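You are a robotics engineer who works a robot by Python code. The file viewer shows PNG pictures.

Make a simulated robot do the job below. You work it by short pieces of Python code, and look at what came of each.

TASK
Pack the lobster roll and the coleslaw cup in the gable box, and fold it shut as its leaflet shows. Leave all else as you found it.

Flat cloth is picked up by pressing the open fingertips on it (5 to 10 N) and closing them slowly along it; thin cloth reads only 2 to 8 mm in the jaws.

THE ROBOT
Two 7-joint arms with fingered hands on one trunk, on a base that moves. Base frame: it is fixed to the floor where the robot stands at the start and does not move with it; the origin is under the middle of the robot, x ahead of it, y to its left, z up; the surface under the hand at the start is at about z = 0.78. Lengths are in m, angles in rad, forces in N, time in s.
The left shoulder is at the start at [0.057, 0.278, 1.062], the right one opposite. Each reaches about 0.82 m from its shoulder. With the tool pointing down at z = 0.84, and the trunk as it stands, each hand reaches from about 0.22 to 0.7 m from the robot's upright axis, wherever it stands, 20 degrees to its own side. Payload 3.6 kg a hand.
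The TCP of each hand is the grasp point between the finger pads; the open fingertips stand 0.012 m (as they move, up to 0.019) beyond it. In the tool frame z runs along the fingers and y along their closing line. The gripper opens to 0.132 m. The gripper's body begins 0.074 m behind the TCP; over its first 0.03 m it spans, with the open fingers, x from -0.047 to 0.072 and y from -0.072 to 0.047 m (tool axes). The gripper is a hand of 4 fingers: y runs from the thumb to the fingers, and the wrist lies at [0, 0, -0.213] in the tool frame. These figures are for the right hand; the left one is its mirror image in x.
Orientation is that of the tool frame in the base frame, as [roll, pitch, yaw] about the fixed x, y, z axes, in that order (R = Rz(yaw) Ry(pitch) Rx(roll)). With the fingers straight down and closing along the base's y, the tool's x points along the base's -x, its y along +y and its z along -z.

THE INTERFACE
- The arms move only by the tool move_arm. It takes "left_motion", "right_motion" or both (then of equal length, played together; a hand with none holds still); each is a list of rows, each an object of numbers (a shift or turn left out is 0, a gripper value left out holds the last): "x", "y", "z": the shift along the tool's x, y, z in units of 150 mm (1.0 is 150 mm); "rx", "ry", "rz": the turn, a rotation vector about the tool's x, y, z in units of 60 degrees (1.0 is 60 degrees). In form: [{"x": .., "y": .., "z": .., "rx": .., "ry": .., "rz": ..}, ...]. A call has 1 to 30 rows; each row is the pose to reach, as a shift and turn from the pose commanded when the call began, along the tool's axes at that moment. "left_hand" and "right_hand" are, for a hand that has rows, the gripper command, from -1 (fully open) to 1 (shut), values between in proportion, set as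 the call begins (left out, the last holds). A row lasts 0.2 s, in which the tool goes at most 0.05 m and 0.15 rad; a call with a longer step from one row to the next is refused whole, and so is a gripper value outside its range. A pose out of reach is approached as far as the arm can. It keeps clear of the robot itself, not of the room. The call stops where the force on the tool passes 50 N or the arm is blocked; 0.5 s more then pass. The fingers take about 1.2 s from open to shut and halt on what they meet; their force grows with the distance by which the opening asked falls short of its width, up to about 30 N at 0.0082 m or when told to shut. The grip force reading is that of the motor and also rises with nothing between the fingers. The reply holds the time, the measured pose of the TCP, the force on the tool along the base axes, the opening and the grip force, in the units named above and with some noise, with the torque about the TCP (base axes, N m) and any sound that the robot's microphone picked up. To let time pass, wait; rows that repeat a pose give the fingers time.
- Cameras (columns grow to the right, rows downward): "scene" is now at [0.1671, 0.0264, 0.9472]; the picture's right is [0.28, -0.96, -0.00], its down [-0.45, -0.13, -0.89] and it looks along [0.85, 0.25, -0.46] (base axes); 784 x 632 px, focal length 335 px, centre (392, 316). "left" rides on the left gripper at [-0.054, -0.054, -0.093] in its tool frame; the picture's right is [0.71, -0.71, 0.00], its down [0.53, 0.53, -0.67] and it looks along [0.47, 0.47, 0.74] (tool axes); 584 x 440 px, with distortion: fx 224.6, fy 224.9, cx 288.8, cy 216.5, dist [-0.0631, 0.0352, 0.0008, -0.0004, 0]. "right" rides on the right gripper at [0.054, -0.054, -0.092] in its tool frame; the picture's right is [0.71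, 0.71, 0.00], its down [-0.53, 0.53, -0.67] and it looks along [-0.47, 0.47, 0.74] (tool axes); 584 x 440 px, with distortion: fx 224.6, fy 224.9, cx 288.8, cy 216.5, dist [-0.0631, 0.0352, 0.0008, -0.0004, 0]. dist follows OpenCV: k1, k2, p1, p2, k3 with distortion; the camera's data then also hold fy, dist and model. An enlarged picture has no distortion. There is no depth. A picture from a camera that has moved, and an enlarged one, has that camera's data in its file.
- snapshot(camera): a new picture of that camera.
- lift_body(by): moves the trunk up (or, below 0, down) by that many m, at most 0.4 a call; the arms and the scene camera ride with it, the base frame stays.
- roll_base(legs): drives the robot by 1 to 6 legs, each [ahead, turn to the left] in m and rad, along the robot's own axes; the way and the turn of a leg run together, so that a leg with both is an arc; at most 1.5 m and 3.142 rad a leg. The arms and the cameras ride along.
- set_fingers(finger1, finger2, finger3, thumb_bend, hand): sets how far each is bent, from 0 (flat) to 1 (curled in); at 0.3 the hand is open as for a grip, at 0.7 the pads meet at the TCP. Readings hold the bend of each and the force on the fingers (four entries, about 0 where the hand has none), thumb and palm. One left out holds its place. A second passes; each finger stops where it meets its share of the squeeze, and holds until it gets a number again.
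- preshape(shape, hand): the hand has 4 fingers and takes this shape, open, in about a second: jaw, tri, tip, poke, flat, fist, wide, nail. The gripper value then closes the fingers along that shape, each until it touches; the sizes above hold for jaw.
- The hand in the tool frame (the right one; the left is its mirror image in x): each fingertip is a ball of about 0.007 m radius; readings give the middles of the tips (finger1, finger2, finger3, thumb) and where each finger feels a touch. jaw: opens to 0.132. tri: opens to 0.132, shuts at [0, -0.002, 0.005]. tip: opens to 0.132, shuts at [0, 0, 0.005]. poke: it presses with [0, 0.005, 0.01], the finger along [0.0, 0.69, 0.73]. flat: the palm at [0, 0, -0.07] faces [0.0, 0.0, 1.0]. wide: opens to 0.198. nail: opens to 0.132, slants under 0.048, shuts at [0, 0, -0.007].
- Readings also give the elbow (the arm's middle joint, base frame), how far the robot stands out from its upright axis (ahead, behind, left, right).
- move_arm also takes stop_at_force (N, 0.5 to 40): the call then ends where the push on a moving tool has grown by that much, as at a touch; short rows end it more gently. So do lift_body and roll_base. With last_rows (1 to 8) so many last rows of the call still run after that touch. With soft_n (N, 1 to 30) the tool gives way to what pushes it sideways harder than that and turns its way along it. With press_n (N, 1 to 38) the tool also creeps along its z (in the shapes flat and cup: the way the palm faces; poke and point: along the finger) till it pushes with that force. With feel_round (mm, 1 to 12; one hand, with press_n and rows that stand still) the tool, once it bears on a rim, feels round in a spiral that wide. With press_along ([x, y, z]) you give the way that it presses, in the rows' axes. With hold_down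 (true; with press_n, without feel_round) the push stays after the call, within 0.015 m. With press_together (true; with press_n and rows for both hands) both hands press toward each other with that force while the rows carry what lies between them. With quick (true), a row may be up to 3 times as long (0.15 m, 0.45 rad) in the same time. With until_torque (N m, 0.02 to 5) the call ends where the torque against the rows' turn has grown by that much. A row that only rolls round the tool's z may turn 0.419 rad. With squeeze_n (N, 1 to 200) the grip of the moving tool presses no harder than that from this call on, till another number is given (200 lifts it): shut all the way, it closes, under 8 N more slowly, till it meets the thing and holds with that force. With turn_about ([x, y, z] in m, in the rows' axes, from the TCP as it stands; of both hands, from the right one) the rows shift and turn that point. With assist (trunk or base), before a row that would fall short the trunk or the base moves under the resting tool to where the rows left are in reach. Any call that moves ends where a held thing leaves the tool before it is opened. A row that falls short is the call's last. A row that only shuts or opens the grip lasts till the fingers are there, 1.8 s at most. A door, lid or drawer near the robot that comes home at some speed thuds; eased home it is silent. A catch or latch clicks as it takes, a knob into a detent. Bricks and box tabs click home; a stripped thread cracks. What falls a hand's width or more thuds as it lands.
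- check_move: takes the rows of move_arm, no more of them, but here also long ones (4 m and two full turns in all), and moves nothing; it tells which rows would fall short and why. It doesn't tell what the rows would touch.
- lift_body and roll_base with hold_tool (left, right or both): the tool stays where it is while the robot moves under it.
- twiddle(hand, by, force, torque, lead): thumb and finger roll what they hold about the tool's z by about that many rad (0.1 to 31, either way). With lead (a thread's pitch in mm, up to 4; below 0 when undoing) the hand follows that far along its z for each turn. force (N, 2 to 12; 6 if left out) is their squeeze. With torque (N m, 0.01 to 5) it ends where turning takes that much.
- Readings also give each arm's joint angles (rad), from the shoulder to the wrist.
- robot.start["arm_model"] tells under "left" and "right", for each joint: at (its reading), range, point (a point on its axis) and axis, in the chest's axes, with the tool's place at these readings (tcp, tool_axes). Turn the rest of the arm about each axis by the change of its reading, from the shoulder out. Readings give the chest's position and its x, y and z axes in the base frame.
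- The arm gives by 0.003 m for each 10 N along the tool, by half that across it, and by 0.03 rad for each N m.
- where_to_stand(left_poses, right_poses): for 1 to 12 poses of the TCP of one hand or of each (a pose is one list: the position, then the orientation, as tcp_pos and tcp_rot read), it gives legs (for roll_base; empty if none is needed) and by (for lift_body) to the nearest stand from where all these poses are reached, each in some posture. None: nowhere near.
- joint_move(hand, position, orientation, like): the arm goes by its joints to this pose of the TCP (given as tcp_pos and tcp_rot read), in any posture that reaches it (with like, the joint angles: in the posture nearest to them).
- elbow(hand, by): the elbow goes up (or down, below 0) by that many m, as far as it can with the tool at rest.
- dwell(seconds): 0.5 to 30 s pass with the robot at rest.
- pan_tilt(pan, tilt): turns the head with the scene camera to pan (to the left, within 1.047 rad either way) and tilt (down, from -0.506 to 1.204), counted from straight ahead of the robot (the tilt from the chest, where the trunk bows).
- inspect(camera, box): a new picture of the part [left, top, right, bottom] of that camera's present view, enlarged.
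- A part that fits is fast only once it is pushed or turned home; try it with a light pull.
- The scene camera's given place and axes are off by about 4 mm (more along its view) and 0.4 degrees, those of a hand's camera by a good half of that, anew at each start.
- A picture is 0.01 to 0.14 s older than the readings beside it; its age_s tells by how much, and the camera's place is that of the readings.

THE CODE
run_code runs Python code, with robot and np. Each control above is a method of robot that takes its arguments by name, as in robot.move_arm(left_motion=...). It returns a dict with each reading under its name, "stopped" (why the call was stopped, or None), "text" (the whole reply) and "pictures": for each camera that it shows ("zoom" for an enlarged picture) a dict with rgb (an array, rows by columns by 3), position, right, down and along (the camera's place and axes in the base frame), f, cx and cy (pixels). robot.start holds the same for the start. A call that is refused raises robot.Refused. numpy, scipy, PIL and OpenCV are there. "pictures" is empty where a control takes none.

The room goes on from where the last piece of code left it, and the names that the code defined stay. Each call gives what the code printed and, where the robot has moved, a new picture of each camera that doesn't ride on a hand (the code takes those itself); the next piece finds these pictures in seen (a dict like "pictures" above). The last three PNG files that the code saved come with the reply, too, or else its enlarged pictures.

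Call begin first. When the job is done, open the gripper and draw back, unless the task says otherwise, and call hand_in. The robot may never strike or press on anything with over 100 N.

Request:
begin()

```text
The code runs in /workdir/runs/start0.
time_s: 0.0
left_tcp_pos: [0.4727, 0.229, 0.9411]
left_tcp_rot: [-3.141, -0.003, 3.141]
left_contact_force: [-0.6, 0.1, 1.1]
left_moment: [0.02, -0.03, 0.02]
left_grip_width: 0.1321
left_grip_force: 0.1
left_shape: jaw
left_bend: [0.3, 0.3, 0.3, 0.3]
left_finger forces: [0.0, 0.1, 0.0, 0.0, 0.1, 0.0]
left_fingertips: [[-0.0726, -0.0009, 0.0052], [-0.0001, 0.074, 0.0049], [0.0728, 0.0002, 0.005], [0.0008, -0.073, 0.0047]]
left_joint angles: [1.377, 0.969, -0.846, 1.761, -1.529, 1.89, -0.496]
left_elbow: [0.3187, 0.4565, 1.0649]
right_tcp_pos: [0.463, -0.1067, 1.032]
right_tcp_rot: [-3.141, -0.002, 3.142]
right_contact_force: [0.0, 0.4, 0.2]
right_moment: [0.0, 0.02, -0.01]
right_grip_width: 0.1317
right_grip_force: 0.1
right_shape: jaw
right_bend: [0.3, 0.3, 0.3, 0.3]
right_finger forces: [0.0, 0.0, 0.1, 0.1, 0.1, 0.0]
right_fingertips: [[0.0714, 0.0002, 0.0053], [0.0001, 0.0713, 0.0051], [-0.0723, 0.0004, 0.0045], [-0.0005, -0.0733, 0.0046]]
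right_joint angles: [1.695, 0.67, -0.881, 1.536, 1.714, -1.995, -0.295]
right_elbow: [0.3571, -0.3464, 1.124]
trunk travel left (down, up): [-0.325, 0.351]
robot x, y, heading: [-0.0003, -0.0002, 0.001]
stands out: [0.553, 0.25, 0.528, 0.419]
chest position: [0.0165, 0.0006, 1.0483]
chest axes: [[0.9969, 0.0, -0.079], [0.0, 1.0, 0.0], [0.079, 0.0, 0.9969]]
head pan, tilt: [0.288, 0.482]
at 0 s; pictures: scene
```

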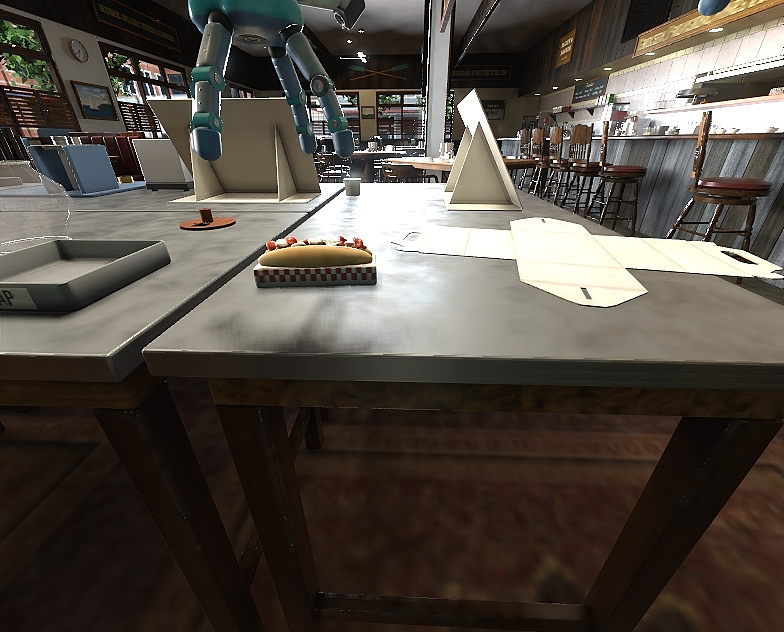

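```python
from PIL import Image
import cv2
def save(p,name):
    Image.fromarray(p['rgb']).save(name)
print(robot.start.keys())
print(robot.start['arm_model'])
for c in ['left','right']:
    r=robot.snapshot(camera=c)
    p=r['pictures'][c]
    save(p,c+'.png')
    print({k:v for k,v in p.items() if k!='rgb'})
print({k:v for k,v in robot.start['pictures']['scene'].items() if k!='rgb'})
```

```text
dict_keys(['stopped', 'text', 'time_s', 'left_tcp_pos', 'left_tcp_rot', 'left_contact_force', 'left_moment', 'left_grip_width', 'left_grip_force', 'left_shape', 'left_bend', 'left_finger forces', 'left_fingertips', 'left_joint angles', 'left_elbow', 'right_tcp_pos', 'right_tcp_rot', 'right_contact_force', 'right_moment', 'right_grip_width', 'right_grip_force', 'right_shape', 'right_bend', 'right_finger forces', 'right_fingertips', 'right_joint angles', 'right_elbow', 'trunk travel left (down, up)', 'robot x, y, heading', 'stands out', 'chest position', 'chest axes', 'head pan, tilt', 'pictures', 'arm_model'])
{'left': {'at': [1.37776, 0.96813, -0.84683, 1.76174, -1.52926, 1.89002, -0.49532], 'range': [[-1.15192, 2.96706], [-0.40143, 2.56563], [-2.56563, 2.56563], [0.03491, 2.51327], [-2.86234, 2.86234], [-2.00713, 2.00713], [-3.00197, 3.00197]], 'point': [[0.0188, 0.2146, 0.0014], [0.0385, 0.2778, 0.017], [0.1106, 0.3374, 0.0207], [0.2958, 0.4551, 0.0401], [0.3603, 0.3923, 0.0754], [0.4436, 0.2288, 0.1436], [0.4479, 0.2288, 0.0888]], 'axis': [[0.0003, -0.9553, -0.2955], [0.1908, -0.2901, 0.9378], [-0.7703, -0.6364, -0.0401], [0.2601, -0.2561, -0.931], [-0.4254, 0.8352, -0.3486], [0.8769, 0.4757, 0.0695], [-0.079, 0.0, 0.9969]], 'slides': [False, False, False, False, False, False, False], 'tcp': [0.4604, 0.2288, -0.0686], 'tool_axes': [[-0.9969, -0.0004, -0.079], [-0.0004, 1.0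, 0.0], [0.079, 0.0, -0.9969]]}, 'right': {'at': [1.69489, 0.67003, -0.88174, 1.53519, 1.71391, -1.99456, -0.29409], 'range': [[-1.15192, 2.96706], [-0.40143, 2.56563], [-2.56563, 2.56563], [0.03491, 2.51327], [-2.86234, 2.86234], [-2.00713, 2.00713], [-3.00197, 3.00197]], 'point': [[0.0188, -0.2146, 0.0014], [0.0387, -0.276, 0.023], [0.1253, -0.3051, 0.0434], [0.333, -0.3473, 0.1034], [0.381, -0.2769, 0.149], [0.4262, -0.106, 0.2334], [0.4305, -0.106, 0.1786]], 'axis': [[-0.0003, -0.9553, 0.2955], [0.1247, -0.2932, -0.9479], [0.925, -0.3113, 0.218], [-0.3246, -0.3485, 0.8793], [0.2306, 0.8725, 0.4309], [0.9542, -0.2895, 0.0754], [0.0788, 0.0001, -0.9969]], 'slides': [False, False, False, False, False, False, False], 'tcp': [0.443, -0.106, 0.0212], 'tool_axes': [[-0.9969, -0.0005, -0.0788], [-0.0005, 1.0, 0.0001], [0.0788, 0.0001, -0.9969]]}}
{'position': array([0.5247, 0.176 , 1.0341]), 'right': array([-0.7064, -0.7078,  0.0009]), 'down': array([-0.5262,  0.5259,  0.6683]), 'along': array([-0.4734,  0.4716, -0.744 ]), 'f': 224.6, 'cx': 288.8, 'cy': 216.5, 'fy': 224.9, 'dist': array([-0.0631,  0.0352,  0.0008, -0.0004,  0.    ]), 'model': 'radial', 'age_s': 0.112}
{'position': array([ 0.4084, -0.1593,  1.1234]), 'right': array([-0.7072,  0.707 ,  0.0009]), 'down': array([0.526 , 0.5254, 0.6687]), 'along': array([ 0.4723,  0.4734, -0.7435]), 'f': 224.6, 'cx': 288.8, 'cy': 216.5, 'fy': 224.9, 'dist': array([-0.0631,  0.0352,  0.0008, -0.0004,  0.    ]), 'model': 'radial', 'age_s': 0.123}
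{'position': array([0.1671, 0.0264, 0.9472]), 'right': array([ 2.846e-01, -9.586e-01, -3.000e-04]), 'down': array([-0.4454, -0.132 , -0.8855]), 'along': array([ 0.8489,  0.2522, -0.4646]), 'f': 335.1, 'cx': 392.0, 'cy': 316.0, 'age_s': 0.126}
at 0 s; pictures: left.png, right.png
```

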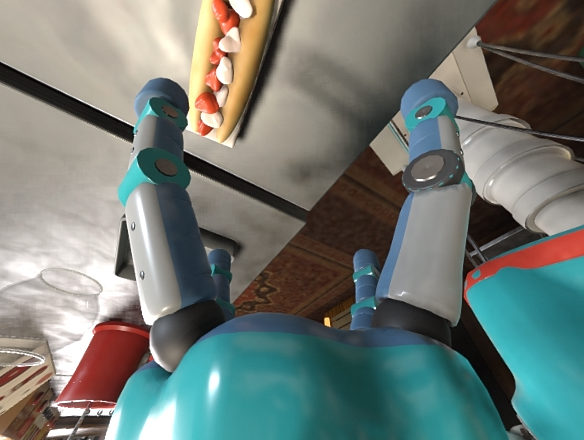

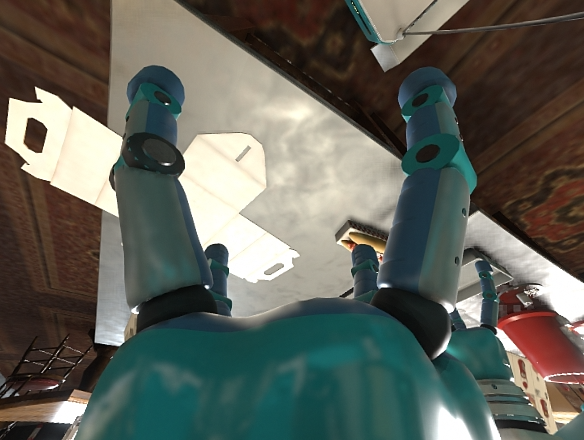

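```python
r=robot.lift_body(by=0.33)
print(r['text'])
r=robot.pan_tilt(pan=0.0,tilt=0.7)
print(r['text'])
save(r['pictures']['scene'],'a.png')
r=robot.pan_tilt(pan=0.7,tilt=0.6)
save(r['pictures']['scene'],'b.png')
r=robot.pan_tilt(pan=-0.6,tilt=0.6)
save(r['pictures']['scene'],'c.png')
```

```text
time_s: 4.7
left_tcp_pos: [0.4709, 0.2288, 1.2699]
left_tcp_rot: [-3.141, -0.003, 3.141]
left_contact_force: [-0.2, 0.0, -0.3]
left_moment: [0.02, -0.02, -0.02]
left_grip_width: 0.1321
left_grip_force: 0.0
left_shape: jaw
left_bend: [0.3, 0.3, 0.3, 0.3]
left_finger forces: [0.0, 0.0, 0.0, 0.0, 0.0, 0.0]
left_fingertips: [[-0.0726, -0.0009, 0.0052], [-0.0001, 0.074, 0.0049], [0.0728, 0.0002, 0.005], [0.0008, -0.073, 0.0047]]
left_joint angles: [1.36, 0.939, -0.923, 1.681, -1.522, 1.85, -0.55]
left_elbow: [0.3048, 0.4469, 1.4048]
right_tcp_pos: [0.4612, -0.1059, 1.3599]
right_tcp_rot: [-3.141, -0.002, 3.142]
right_contact_force: [0.3, -1.4, -0.4]
right_moment: [0.02, -0.03, -0.02]
right_grip_width: 0.1317
right_grip_force: 0.0
right_shape: jaw
right_bend: [0.3, 0.3, 0.3, 0.3]
right_finger forces: [0.1, 0.0, 0.0, 0.0, 0.1, 0.0]
right_fingertips: [[0.0714, 0.0002, 0.0053], [0.0001, 0.0713, 0.0051], [-0.0723, 0.0004, 0.0045], [-0.0005, -0.0733, 0.0046]]
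right_joint angles: [1.613, 0.609, -0.857, 1.449, 1.656, -2.021, -0.36]
right_elbow: [0.3436, -0.3371, 1.4453]
trunk travel left (down, up): [-0.655, 0.021]
robot x, y, heading: [-0.0003, -0.0002, 0.001]
stands out: [0.553, 0.25, 0.521, 0.411]
chest position: [0.0009, 0.0012, 1.375]
chest axes: [[1.0, 0.0, -0.001], [0.0, 1.0, 0.0], [0.001, 0.0, 1.0]]
head pan, tilt: [0.288, 0.482]
time_s: 5.8
left_tcp_pos: [0.471, 0.229, 1.27]
left_tcp_rot: [-3.141, -0.003, 3.141]
left_contact_force: [0.2, -0.8, 0.1]
left_moment: [0.01, 0.05, 0.01]
left_grip_width: 0.1321
left_grip_force: 0.0
left_shape: jaw
left_bend: [0.3, 0.3, 0.3, 0.3]
left_finger forces: [0.0, 0.0, 0.0, 0.1, 0.0, 0.0]
left_fingertips: [[-0.0726, -0.0009, 0.0052], [-0.0001, 0.074, 0.0049], [0.0728, 0.0002, 0.005], [0.0008, -0.073, 0.0047]]
left_joint angles: [1.36, 0.939, -0.923, 1.681, -1.522, 1.85, -0.55]
left_elbow: [0.3048, 0.4469, 1.4048]
right_tcp_pos: [0.4628, -0.1067, 1.3601]
right_tcp_rot: [-3.141, -0.002, 3.142]
right_contact_force: [-0.1, -0.3, -0.1]
right_moment: [0.0, 0.03, 0.01]
right_grip_width: 0.1317
right_grip_force: 0.0
right_shape: jaw
right_bend: [0.3, 0.3, 0.3, 0.3]
right_finger forces: [0.1, 0.0, 0.1, 0.0, 0.0, 0.0]
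right_fingertips: [[0.0714, 0.0002, 0.0053], [0.0001, 0.0713, 0.0051], [-0.0723, 0.0004, 0.0045], [-0.0005, -0.0733, 0.0046]]
right_joint angles: [1.614, 0.609, -0.855, 1.447, 1.656, -2.021, -0.36]
right_elbow: [0.3436, -0.3371, 1.4453]
trunk travel left (down, up): [-0.655, 0.021]
robot x, y, heading: [-0.0003, -0.0002, 0.001]
stands out: [0.553, 0.25, 0.522, 0.411]
chest position: [0.001, 0.0012, 1.3751]
chest axes: [[1.0, 0.0, -0.001], [0.0, 1.0, 0.0], [0.001, 0.0, 1.0]]
head pan, tilt: [0.0, 0.7]
Traceback (most recent call last):
  File "code2", line 6, in <module>
    save(r['pictures']['scene'],'a.png')
         ~~~~~~~~~~~~~^^^^^^^^^
KeyError: 'scene'
at 6 s; pictures: scene
```

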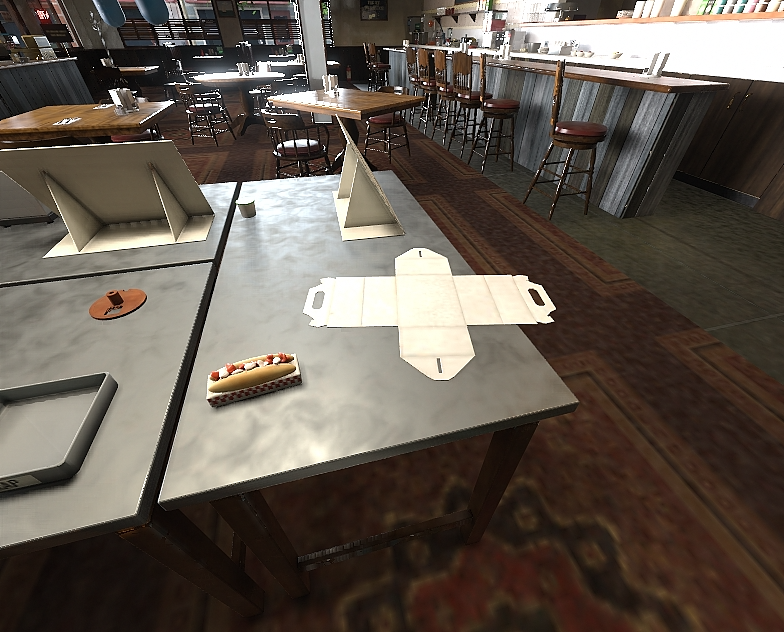

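```python
def snap(c='scene',name=None):
    p=robot.snapshot(camera=c)['pictures'][c]
    if name: save(p,name)
    return p
P0=snap()
print({k:v for k,v in P0.items() if k!='rgb'})
r=robot.pan_tilt(pan=0.8,tilt=0.6)
P1=snap(name='b.png')
r=robot.pan_tilt(pan=-0.9,tilt=0.7)
P2=snap(name='c.png')
r=robot.pan_tilt(pan=0,tilt=0.7)
z=robot.inspect(camera='scene',box=[290,230,570,400])['pictures']['zoom']
save(z,'z.png')
print({k:v for k,v in z.items() if k!='rgb'}, z['rgb'].shape)
```

```text
{'position': array([1.6220e-01, 1.0000e-04, 1.2604e+00]), 'right': array([ 4.e-04, -1.e+00,  0.e+00]), 'down': array([-6.447e-01, -3.000e-04, -7.645e-01]), 'along': array([ 7.645e-01,  3.000e-04, -6.447e-01]), 'f': 335.1, 'cx': 392.0, 'cy': 316.0, 'age_s': 0.105}
{'position': array([ 0.1622, -0.    ,  1.2604]), 'right': array([-0.0011, -1.    ,  0.    ]), 'down': array([-6.450e-01,  7.000e-04, -7.642e-01]), 'along': array([ 0.7642, -0.0009, -0.645 ]), 'f': 938.2, 'cx': 285.6, 'cy': 318.8, 'age_s': 0.124} (632, 784, 3)
at 11 s; pictures: scene, b.png, c.png, z.png
```

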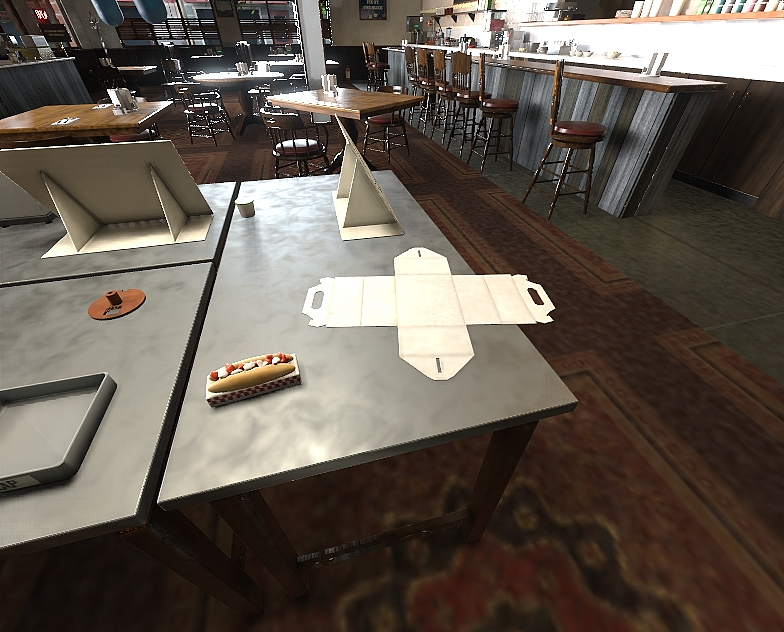

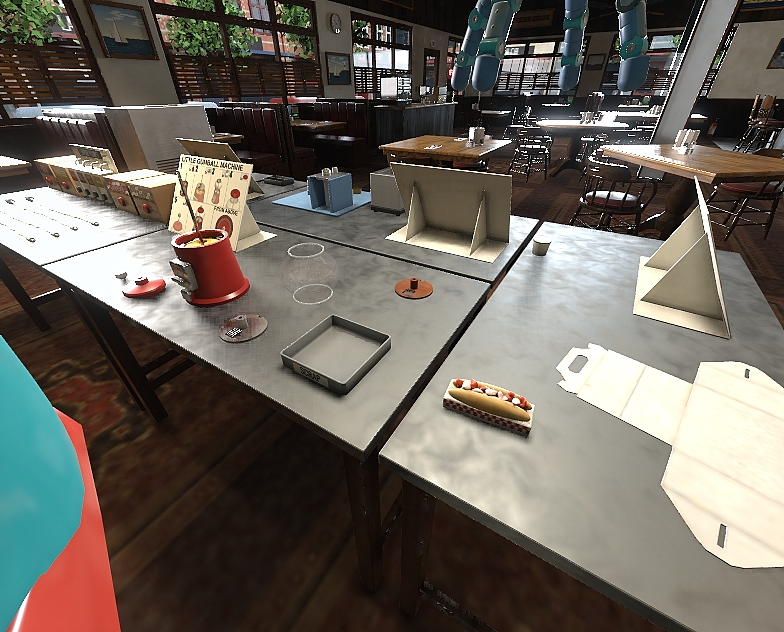

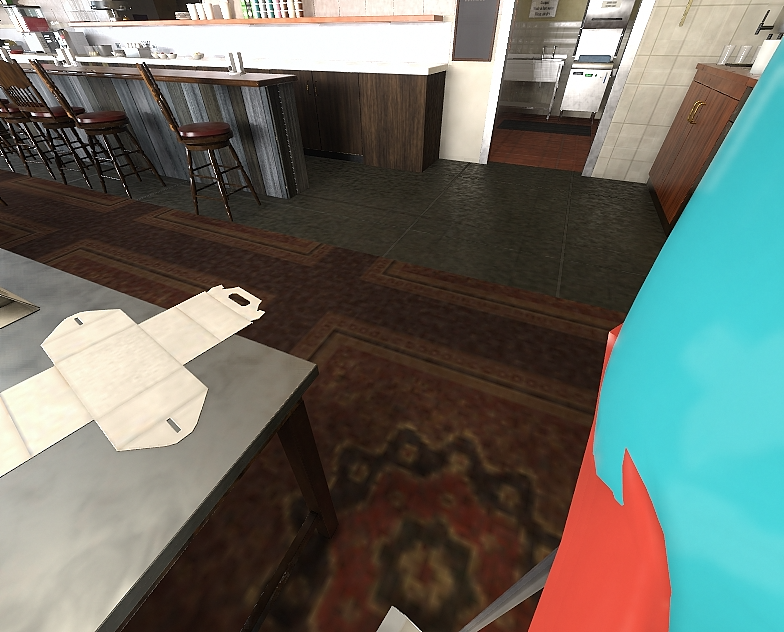

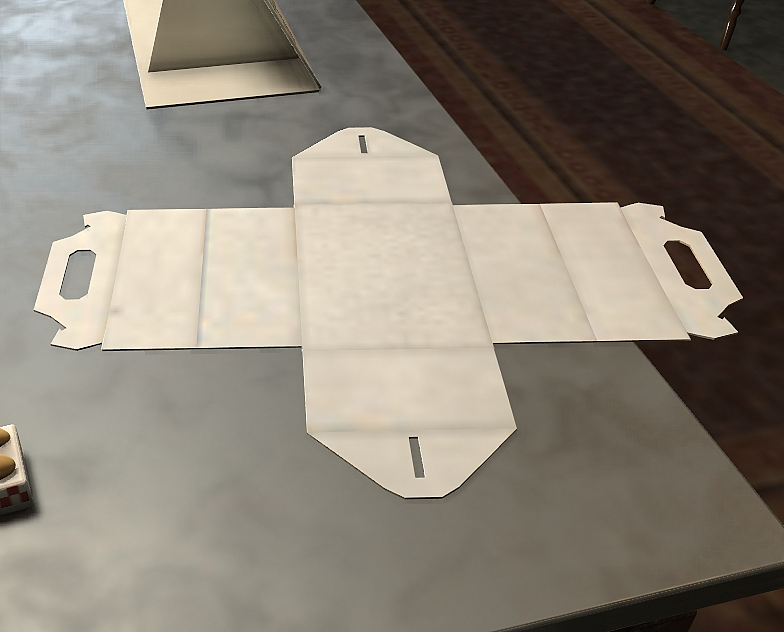

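```python
def ray(p,u,v):
    if 'dist' in p and p.get('dist') is not None:
        K=np.array([[p['f'],0,p['cx']],[0,p.get('fy',p['f']),p['cy']],[0,0,1]])
        xy=cv2.undistortPoints(np.array([[[u,v]]],float),K,np.array(p['dist']))[0,0]
    else:
        xy=((u-p['cx'])/p['f'],(v-p['cy'])/p['f'])
    d=np.array(p['along'])+xy[0]*np.array(p['right'])+xy[1]*np.array(p['down'])
    return np.array(p['position']),d/np.linalg.norm(d)
def onz(p,u,v,z=0.78):
    o,d=ray(p,u,v); return o+d*(z-o[2])/d[2]
def proj(p,X):
    X=np.array(X,float)-p['position']
    x,y,zz=X@p['right'],X@p['down'],X@p['along']
    if 'dist' in p and p.get('dist') is not None:
        K=np.array([[p['f'],0,p['cx']],[0,p.get('fy',p['f']),p['cy']],[0,0,1]])
        return cv2.projectPoints(np.array([[x,y,zz]]),np.zeros(3),np.zeros(3),K,np.array(p['dist']))[0].ravel()
    return np.array([p['cx']+p['f']*x/zz,p['cy']+p['f']*y/zz])
def tri(obs):
    A=np.zeros((3,3));b=np.zeros(3)
    rs=[ray(*o) for o in obs]
    for o,d in rs:
        M=np.eye(3)-np.outer(d,d);A+=M;b+=M@o
    X=np.linalg.solve(A,b)
    return X,[round(float(np.linalg.norm((np.eye(3)-np.outer(d,d))@(X-o))),4) for o,d in rs]
np.set_printoptions(precision=4,suppress=True)
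S0=robot.start['pictures']['scene']
print('corner tri',tri([(S0,143,350),(P0,159,501)]))
for n,uv in dict(c1=(159,501),c2=(578,402),c3=(392,170),c4=(242,182),cup=(248,216),roll1=(210,407),roll2=(302,384),st1=(343,240),st2=(404,235),st3=(334,194)).items():
    print(n,onz(P0,*uv))
for n,uv in dict(b1=(302,347),b2=(494,343),b3=(453,205),b4=(295,207),e1=(307,432),e2=(517,429),t1=(405,497),t2=(443,497),w1=(198,348),w2=(207,208),r1=(103,350),r2=(127,210),w3=(597,341),w4=(541,203),r3=(689,338),r4=(618,202),h1=(34,309),h2=(53,243),h3=(743,297),h4=(702,232)).items():
    print(n,onz(z,*uv))
```

```text
corner tri (array([0.346 , 0.3134, 0.7799]), [0.0001, 0.0001])
c1 [0.3461 0.3133 0.78  ]
c2 [ 0.5046 -0.3169  0.78  ]
c3 [1.7738 0.0008 0.78  ]
c4 [1.6107 0.635  0.78  ]
cup [1.2655 0.4961 0.78  ]
roll1 [0.4943 0.3064 0.78  ]
roll2 [0.5427 0.1616 0.78  ]
st1 [1.0904 0.1495 0.78  ]
st2 [ 1.1236 -0.0369  0.78  ]
st3 [1.4723 0.2276 0.78  ]
b1 [ 0.6979 -0.0132  0.78  ]
b2 [ 0.7023 -0.1612  0.78  ]
b3 [ 0.8948 -0.1561  0.78  ]
b4 [ 0.8916 -0.0095  0.78  ]
e1 [ 0.6095 -0.0154  0.78  ]
e2 [ 0.6121 -0.1618  0.78  ]
t1 [ 0.5523 -0.0778  0.78  ]
t2 [ 0.5522 -0.1025  0.78  ]
w1 [0.6968 0.0664 0.78  ]
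w2 [0.89   0.0717 0.78  ]
r1 [0.6946 0.1388 0.78  ]
r2 [0.8868 0.1451 0.78  ]
w3 [ 0.7045 -0.2411  0.78  ]
w4 [ 0.8981 -0.2383  0.78  ]
r3 [ 0.708  -0.3133  0.78  ]
r4 [ 0.8997 -0.3104  0.78  ]
h1 [0.7438 0.2016 0.78  ]
h2 [0.8348 0.2034 0.78  ]
h3 [ 0.7586 -0.3741  0.78  ]
h4 [ 0.851  -0.3721  0.78  ]
at 11 s; pictures: none, as the robot has not moved
```

```python
def brief(r,keys=None):
    for k in (keys or ['stopped','time_s','left_tcp_pos','left_tcp_rot','left_contact_force','right_tcp_pos','right_tcp_rot','right_contact_force','robot x, y, heading','stands out','chest position']):
        print(k,r.get(k))
r=robot.roll_base(legs=[[0,-1.326],[1.05,0],[0,1.571],[1.2,0],[0,1.571]])
brief(r)
r=robot.pan_tilt(pan=0,tilt=0.6)
```

```text
stopped None
time_s 34.0
left_tcp_pos [1.1325, -0.31, 1.2737]
left_tcp_rot [3.137, 0.002, -1.318]
left_contact_force [0.2, -0.1, -0.3]
right_tcp_pos [1.4581, -0.236, 1.363]
right_tcp_rot [3.136, 0.003, -1.316]
right_contact_force [1.2, -0.2, 0.4]
robot x, y, heading [1.4732, -0.7057, 1.822]
stands out [0.549, 0.258, 0.52, 0.412]
chest position [1.4743, -0.7082, 1.375]
at 35 s; pictures: scene
```

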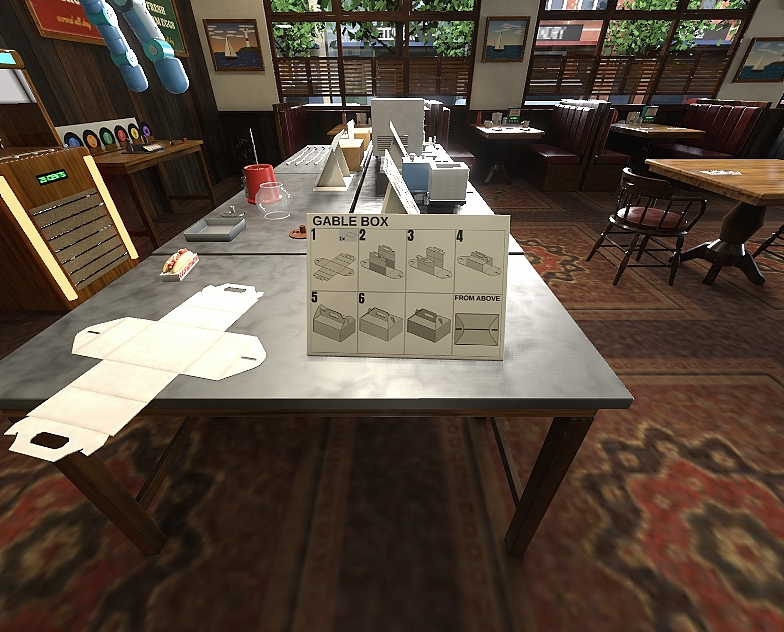

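```python
def zoom(box,name=None,c='scene'):
    p=robot.inspect(camera=c,box=box)['pictures']['zoom']
    if name: save(p,name)
    return p
P3=snap()
zoom([300,205,515,370],'a.png')
zoom([303,222,410,298],'b.png')
zoom([400,222,510,298],'c.png')
```

```text
at 35 s; pictures: a.png, b.png, c.png
```

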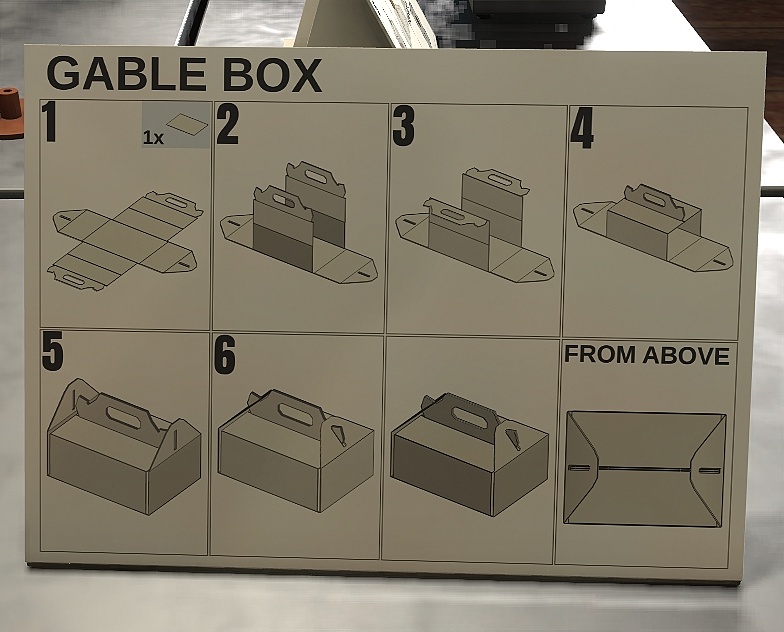

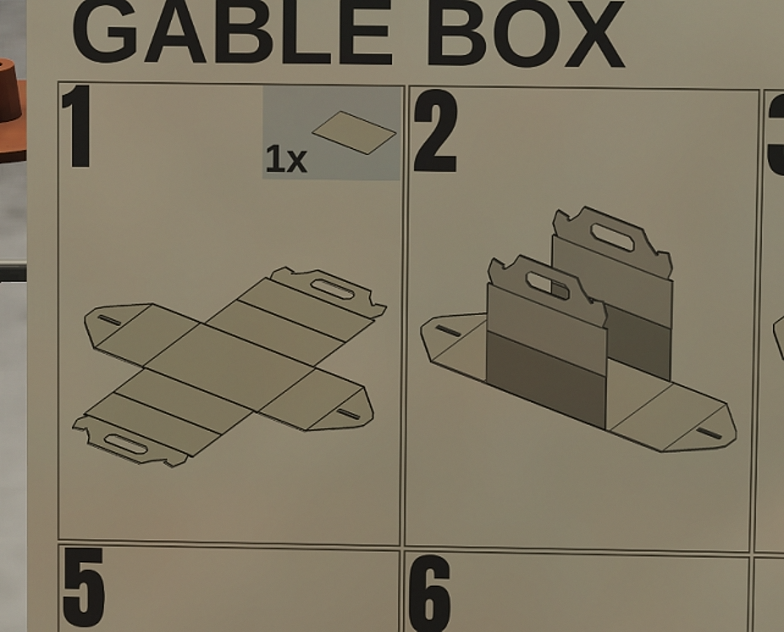

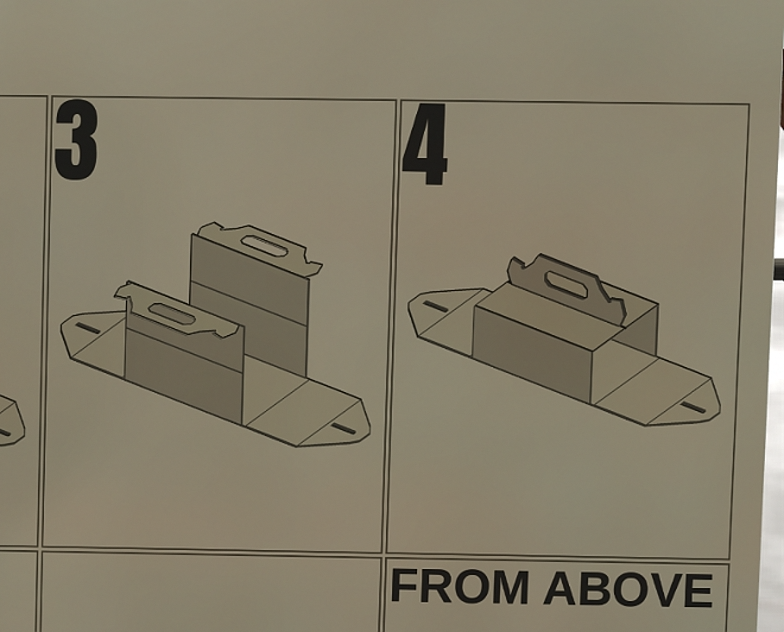

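```python
zoom([303,286,410,362],'a.png')
zoom([400,286,510,362],'b.png')
zoom([0,260,290,480],'c.png')
```

```text
at 35 s; pictures: a.png, b.png, c.png
```

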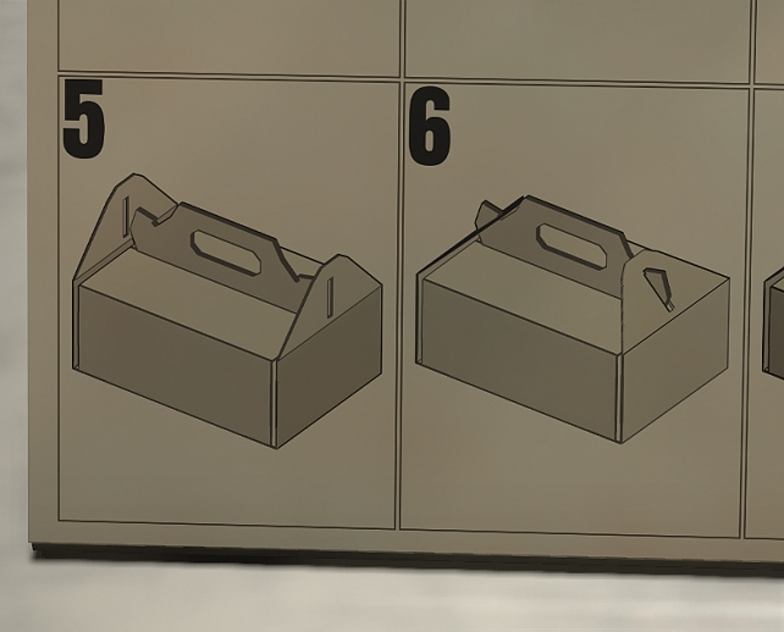

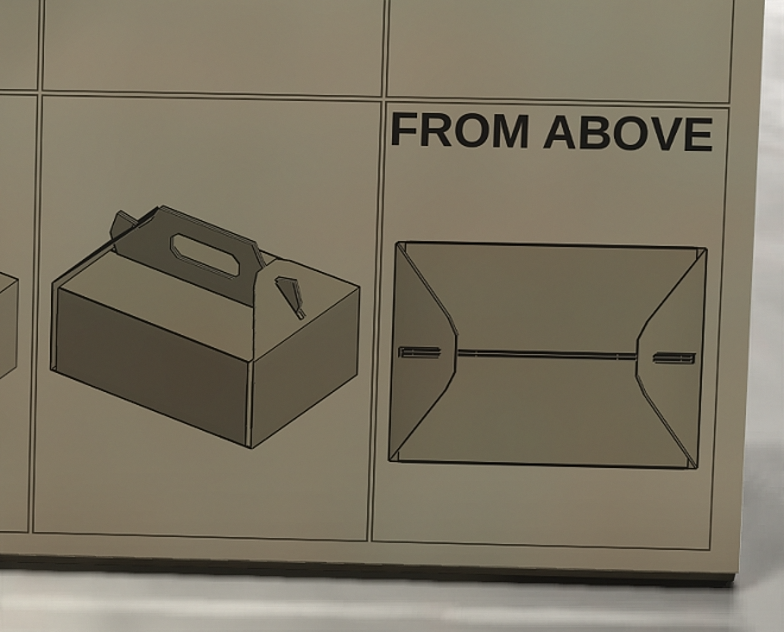

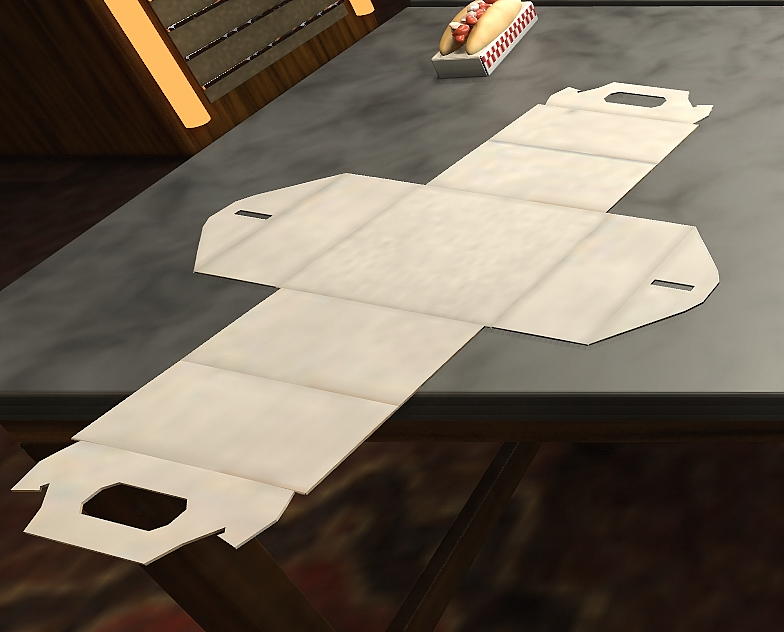

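```python
Z1=zoom([0,260,290,480])
for n,uv in dict(b1=(281,288),b2=(487,326),b3=(607,212),b4=(427,184),eC1=(194,271),eC2=(344,174),eD1=(589,344),eD2=(696,226),wA1=(181,361),wA2=(398,404),rA1=(72,438),rA2=(303,493),hA1=(24,531),hA2=(146,562)).items():
    print(n,onz(Z1,*uv))
print('corner',onz(P3,633,399),onz(P3,521,254))
print('chair',onz(P3,618,285,0),onz(P3,590,283,0),onz(P3,672,293,0))
print('leaf',onz(P3,307,355),onz(P3,503,360))
r=robot.pan_tilt(pan=-0.8,tilt=0.7)
```

```text
b1 [ 0.687  -0.1731  0.78  ]
b2 [ 0.8798 -0.1682  0.78  ]
b3 [ 0.875  -0.0203  0.78  ]
b4 [ 0.6839 -0.0245  0.78  ]
eC1 [ 0.5983 -0.1744  0.78  ]
eC2 [ 0.5942 -0.0306  0.78  ]
eD1 [ 0.9679 -0.1652  0.78  ]
eD2 [ 0.9638 -0.0185  0.78  ]
wA1 [ 0.6905 -0.2542  0.78  ]
wA2 [ 0.8777 -0.2478  0.78  ]
rA1 [ 0.6912 -0.3258  0.78  ]
rA2 [ 0.8797 -0.3216  0.78  ]
hA1 [ 0.7409 -0.3848  0.78  ]
hA2 [ 0.8338 -0.382   0.78  ]
corner [ 1.764  -0.0114  0.78  ] [1.5977 0.6361 0.78  ]
chair [2.5613 2.0986 0.    ] [2.358  2.0795 0.    ] [2.9161 2.0636 0.    ]
leaf [ 1.1073 -0.0494  0.78  ] [1.5266 0.0413 0.78  ]
at 37 s; pictures: scene, 025_zoom.png
```

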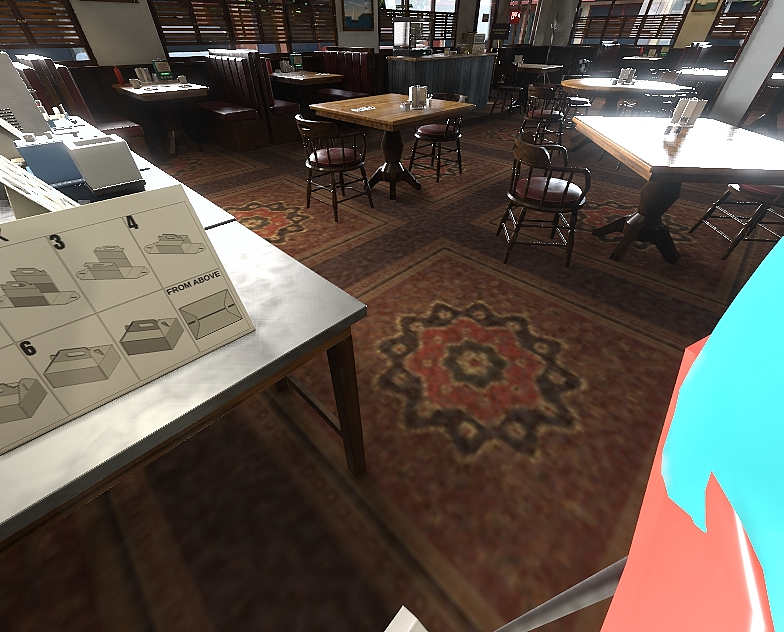

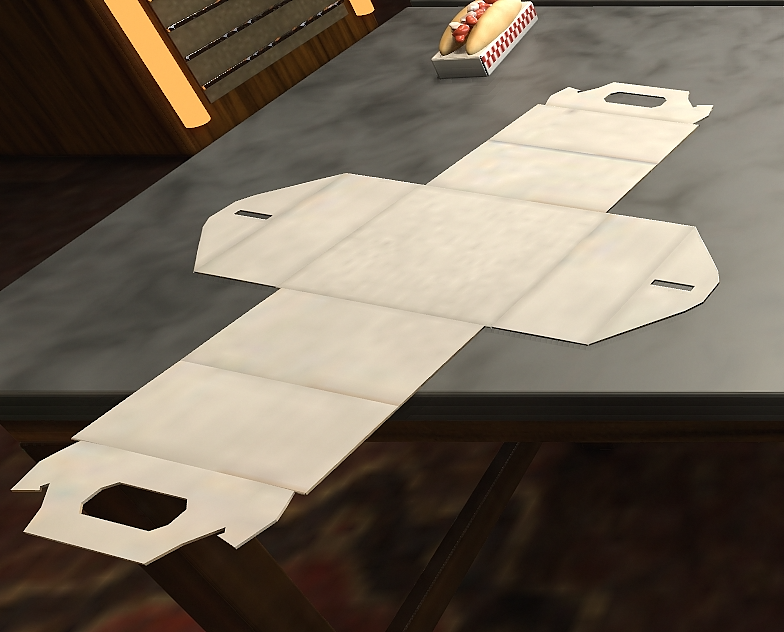

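```python
r=robot.roll_base(legs=[[0,-1.577],[1.0,0],[0,1.571],[1.03,0],[0,1.571]])
brief(r)
r=robot.pan_tilt(pan=0,tilt=1.2)
snap(name='a.png')
r=robot.pan_tilt(pan=0,tilt=0.6)
```

```text
stopped None
time_s 59.1
left_tcp_pos [1.7838, 0.2464, 1.2723]
left_tcp_rot [-3.14, 0.002, 0.293]
left_contact_force [0.8, -1.0, 0.1]
right_tcp_pos [1.6982, 0.5712, 1.3644]
right_tcp_rot [3.137, 0.006, 0.291]
right_contact_force [0.1, -1.4, -0.1]
robot x, y, heading [2.1667, 0.6068, -2.856]
stands out [0.55, 0.256, 0.528, 0.405]
chest position [2.1686, 0.6061, 1.3753]
at 62 s; pictures: scene, a.png
```

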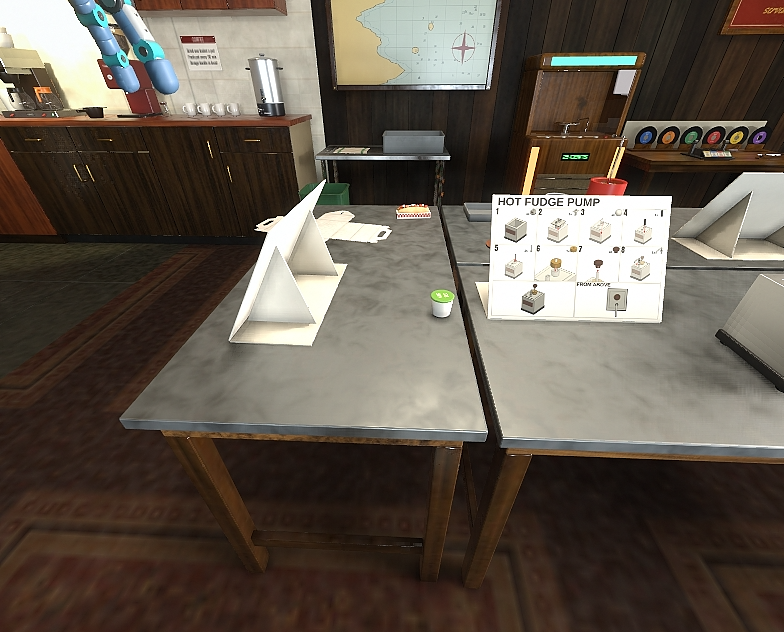

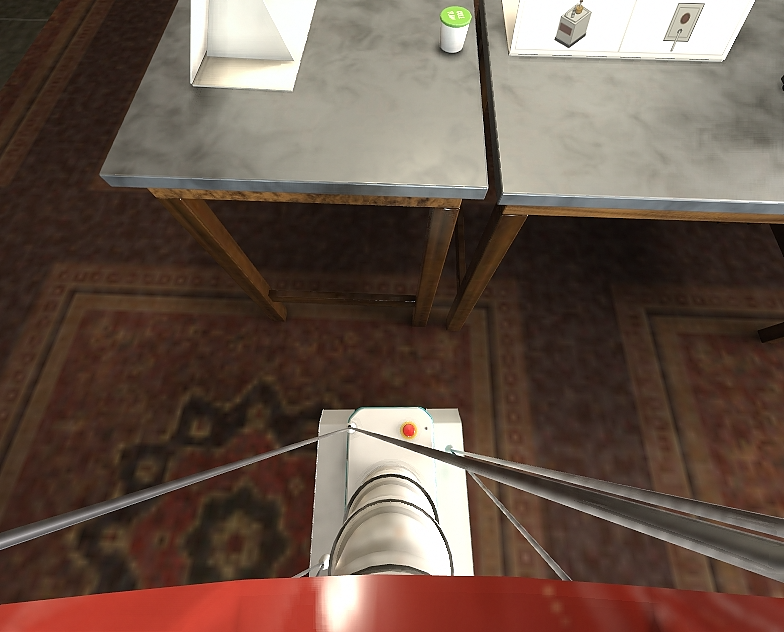

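```python
P4=snap()
Zc=zoom([402,270,482,334],'a.png')
print({k:v for k,v in Zc.items() if k!='rgb'})
print('corners',onz(P4,121,419),onz(P4,486,432))
print('legs',onz(P4,255,574,0),onz(P4,430,582,0),onz(P4,478,588,0))
print('cup',onz(P4,441,316))
r=robot.pan_tilt(pan=0,tilt=1.2)
P5=snap()
pos=np.array(r['robot x, y, heading']);h=pos[2]
def torob(X):
    d=np.array(X[:2])-pos[:2]; return np.array([d[0]*np.cos(h)+d[1]*np.sin(h),-d[0]*np.sin(h)+d[1]*np.cos(h)])
for zz in [0,0.2,0.3]:
    print(zz,torob(onz(P5,322,410,zz)),torob(onz(P5,458,408,zz)),torob(onz(P5,390,407,zz)))
print('legs',torob(onz(P5,280,321,0)),torob(onz(P5,420,326,0)),torob(onz(P5,455,331,0)),'edge',torob(onz(P5,300,181)),'cup',torob(onz(P5,452,47)))
r=robot.pan_tilt(pan=0,tilt=0.7)
```

```text
{'position': array([2.0067, 0.561 , 1.269 ]), 'right': array([-0.2879,  0.9577,  0.0001]), 'down': array([ 0.5422,  0.1631, -0.8243]), 'along': array([-0.7894, -0.2372, -0.5662]), 'f': 3283.9, 'cx': -98.0, 'cy': 453.2, 'age_s': 0.133}
corners [ 1.7741 -0.0127  0.78  ] [1.6148 0.6115 0.78  ]
legs [1.738  0.0293 0.    ] [1.5995 0.5619 0.    ] [1.572  0.7058 0.    ]
cup [1.2886 0.4771 0.78  ]
0 [0.2506 0.2457] [ 0.2576 -0.2355] [0.261  0.0054]
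0.2 [0.231  0.2053] [ 0.2369 -0.1973] [0.2397 0.0042]
0.3 [0.2211 0.185 ] [ 0.2265 -0.1782] [0.229  0.0036]
legs [0.5861 0.435 ] [ 0.5657 -0.1101] [ 0.5453 -0.2443] edge [0.5479 0.1536] cup [ 0.901  -0.1256]
at 65 s; pictures: scene, a.png
```

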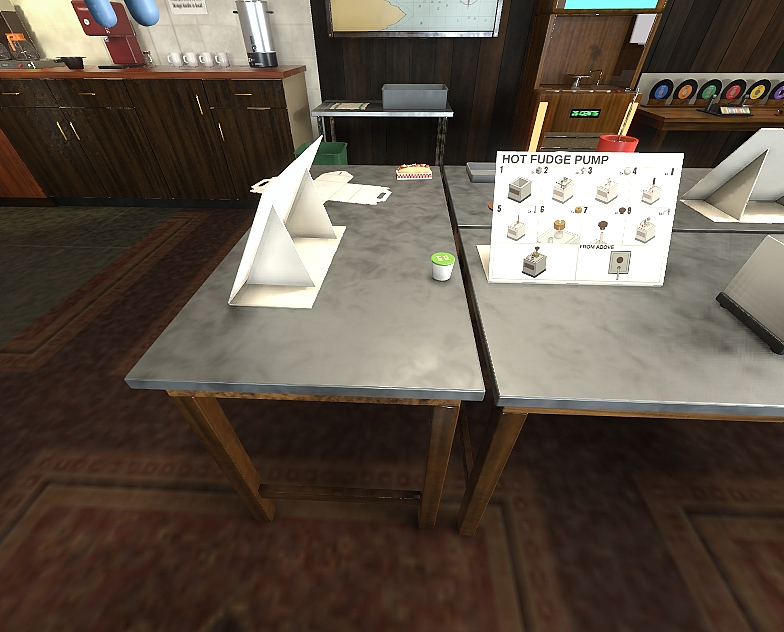

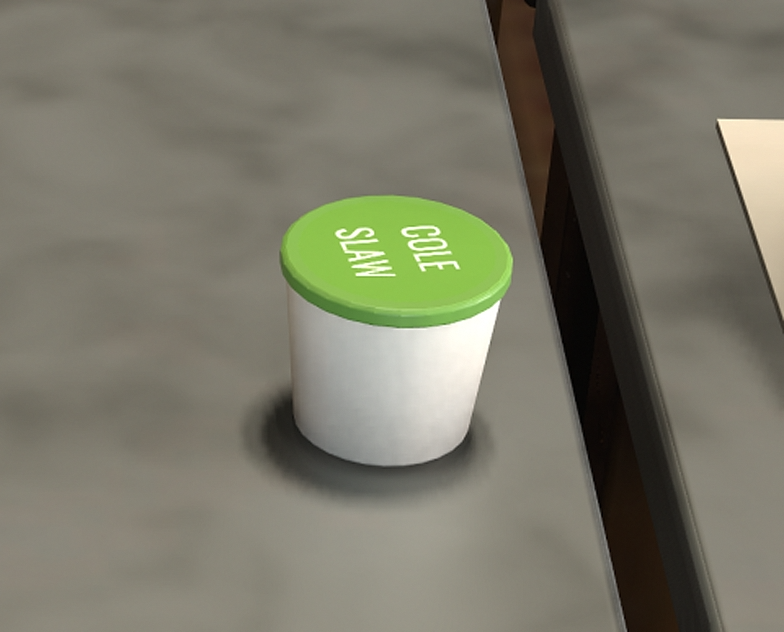

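```python
from scipy.spatial.transform import Rotation as Rot, Slerp
CMD={}; last=None
def R_of(rpy): return Rot.from_euler('xyz',rpy).as_matrix()
def rpy_of(R): return Rot.from_matrix(R).as_euler('xyz')
def meas(h,r=None):
    r=r or last
    return np.array(r[h+'_tcp_pos']),R_of(r[h+'_tcp_rot'])
def upd(r):
    global last
    last=r; return r
def sync(hands=('left','right'),fresh=True):
    if fresh: upd(robot.dwell(seconds=0.5))
    for h in hands: CMD[h]=meas(h)
def interp(a,b,t):
    rv=Rot.from_matrix(a[1].T@b[1]).as_rotvec()
    return a[0]+(b[0]-a[0])*t, a[1]@Rot.from_rotvec(rv*t).as_matrix()
def dist(a,b):
    return np.linalg.norm(b[0]-a[0]),np.linalg.norm(Rot.from_matrix(a[1].T@b[1]).as_rotvec())
def row(c,q):
    d=c[1].T@(q[0]-c[0])/0.15; rv=Rot.from_matrix(c[1].T@q[1]).as_rotvec()/(np.pi/3)
    return dict(x=float(d[0]),y=float(d[1]),z=float(d[2]),rx=float(rv[0]),ry=float(rv[1]),rz=float(rv[2]))
def densify(W,step,astep):
    hs=list(W); n=len(W[hs[0]]); out={h:[] for h in hs}; cur={h:CMD[h] for h in hs}
    for i in range(n):
        k=1
        for h in hs:
            d,a=dist(cur[h],W[h][i]); k=max(k,int(np.ceil(d/step-1e-6)),int(np.ceil(a/astep-1e-6)))
        for h in hs:
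            out[h]+=[interp(cur[h],W[h][i],(j+1)/k) for j in range(k)]; cur[h]=W[h][i]
    return out
def norm_w(w,h):
    if w is None: return None
    if isinstance(w,tuple): w=[w]
    o=[];R=CMD[h][1]
    for q in w:
        if q[1] is not None: R=q[1]
        o.append((np.array(q[0],float),R))
    return o
def go(left=None,right=None,step=0.03,astep=0.1,lg=None,rg=None,hold=0,quiet=False,**kw):
    W={h:norm_w(w,h) for h,w in (('left',left),('right',right)) if w is not None}
    D=densify(W,step,astep)
    for h in D: D[h]+= [D[h][-1]]*hold
    n=len(next(iter(D.values()))); i=0
    while i<n:
        m=min(30,n-i)
        # keep the turn of a chunk well under pi
        while m>1 and any(dist(CMD[h],D[h][i+m-1])[1]>2.6 for h in D): m-=1
        a={h+'_motion':[row(CMD[h],q) for q in D[h][i:i+m]] for h in D}
        if i==0:
            if lg is not None: a['left_hand']=lg
            if rg is not None: a['right_hand']=rg
        r=upd(robot.move_arm(**a,**kw))
        if r['stopped'] or 'press_n' in kw or 'soft_n' in kw:
            for h in D: CMD[h]=meas(h)
            if r['stopped']:
                print('STOPPED:',r['stopped']); break
        else:
            for h in D: CMD[h]=D[h][i+m-1]
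        i+=m
    if not quiet: show(list(D))
    return r
def show(hs=('left','right')):
    for h in hs:
        p,R=meas(h); e=dist(CMD[h],(p,R))
        print(h,'p',p,'err',p-CMD[h][0],'aerr %.3f'%e[1],'F',last[h+'_contact_force'],'w',last[h+'_grip_width'],'ff',last[h+'_finger forces'])
    extra=[l for l in last['text'].split('\n') if not any(l.startswith(k) for k in ('left_','right_','time_s','trunk travel','robot x','stands out','chest ','head pan'))]
    if extra: print('  >>',extra)
def chk(left=None,right=None,step=0.15,astep=0.4):
    W={h:norm_w(w,h) for h,w in (('left',left),('right',right)) if w is not None}
    D=densify(W,step,astep)
    r=robot.check_move(**{h+'_motion':[row(CMD[h],q) for q in D[h]] for h in D})
    print(r['text']); return r
def Rz(a): return Rot.from_rotvec([0,0,a]).as_matrix()
def Rax(ax,a): return Rot.from_rotvec(np.array(ax,float)/np.linalg.norm(ax)*a).as_matrix()
RD=np.diag([-1.,1,-1])
def Rdown(yaw): return Rz(yaw)@RD
def gval(w): return float(np.clip(1-2*w/0.132,-1,1))
def drive(legs,**kw):
    r=upd(robot.roll_base(legs=legs,**kw)); print(r['stopped'],r['robot x, y, heading'],r['stands out']); sync(); return r
def lift(by,**kw):
    r=upd(robot.lift_body(by=by,**kw)); print(r['stopped'],r['chest position'],r['chest axes'][0],r['trunk travel left (down, up)']); sync(); return r
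def look(pan,tilt): upd(robot.pan_tilt(pan=pan,tilt=tilt))
drive([[0,-0.04],[0.23,0]])
lift(-0.17)
show()
look(-0.15,0.65)
P6=snap()
c=proj(P6,[1.285,0.477,0.81]);print(c)
Zc2=zoom([c[0]-50,c[1]-40,c[0]+50,c[1]+40],'a.png')
```

```text
None [1.9402, 0.5488, -2.886] [0.555, 0.25, 0.525, 0.409]
None [1.9375, 0.5492, 1.205] [-0.9678, -0.2512, -0.014] [-0.482, 0.193]
left p [1.5451 0.2046 1.1   ] err [0. 0. 0.] aerr 0.000 F [0.4, 0.7, -0.7] w 0.1321 ff [0.1, 0.0, 0.0, 0.1, 0.0, 0.0]
right p [1.4705 0.5318 1.1914] err [0. 0. 0.] aerr 0.000 F [0.0, 0.6, -1.0] w 0.1318 ff [0.0, 0.1, 0.0, 0.0, 0.1, 0.0]
[396.6526 270.9252]
at 72 s; pictures: scene, a.png
```

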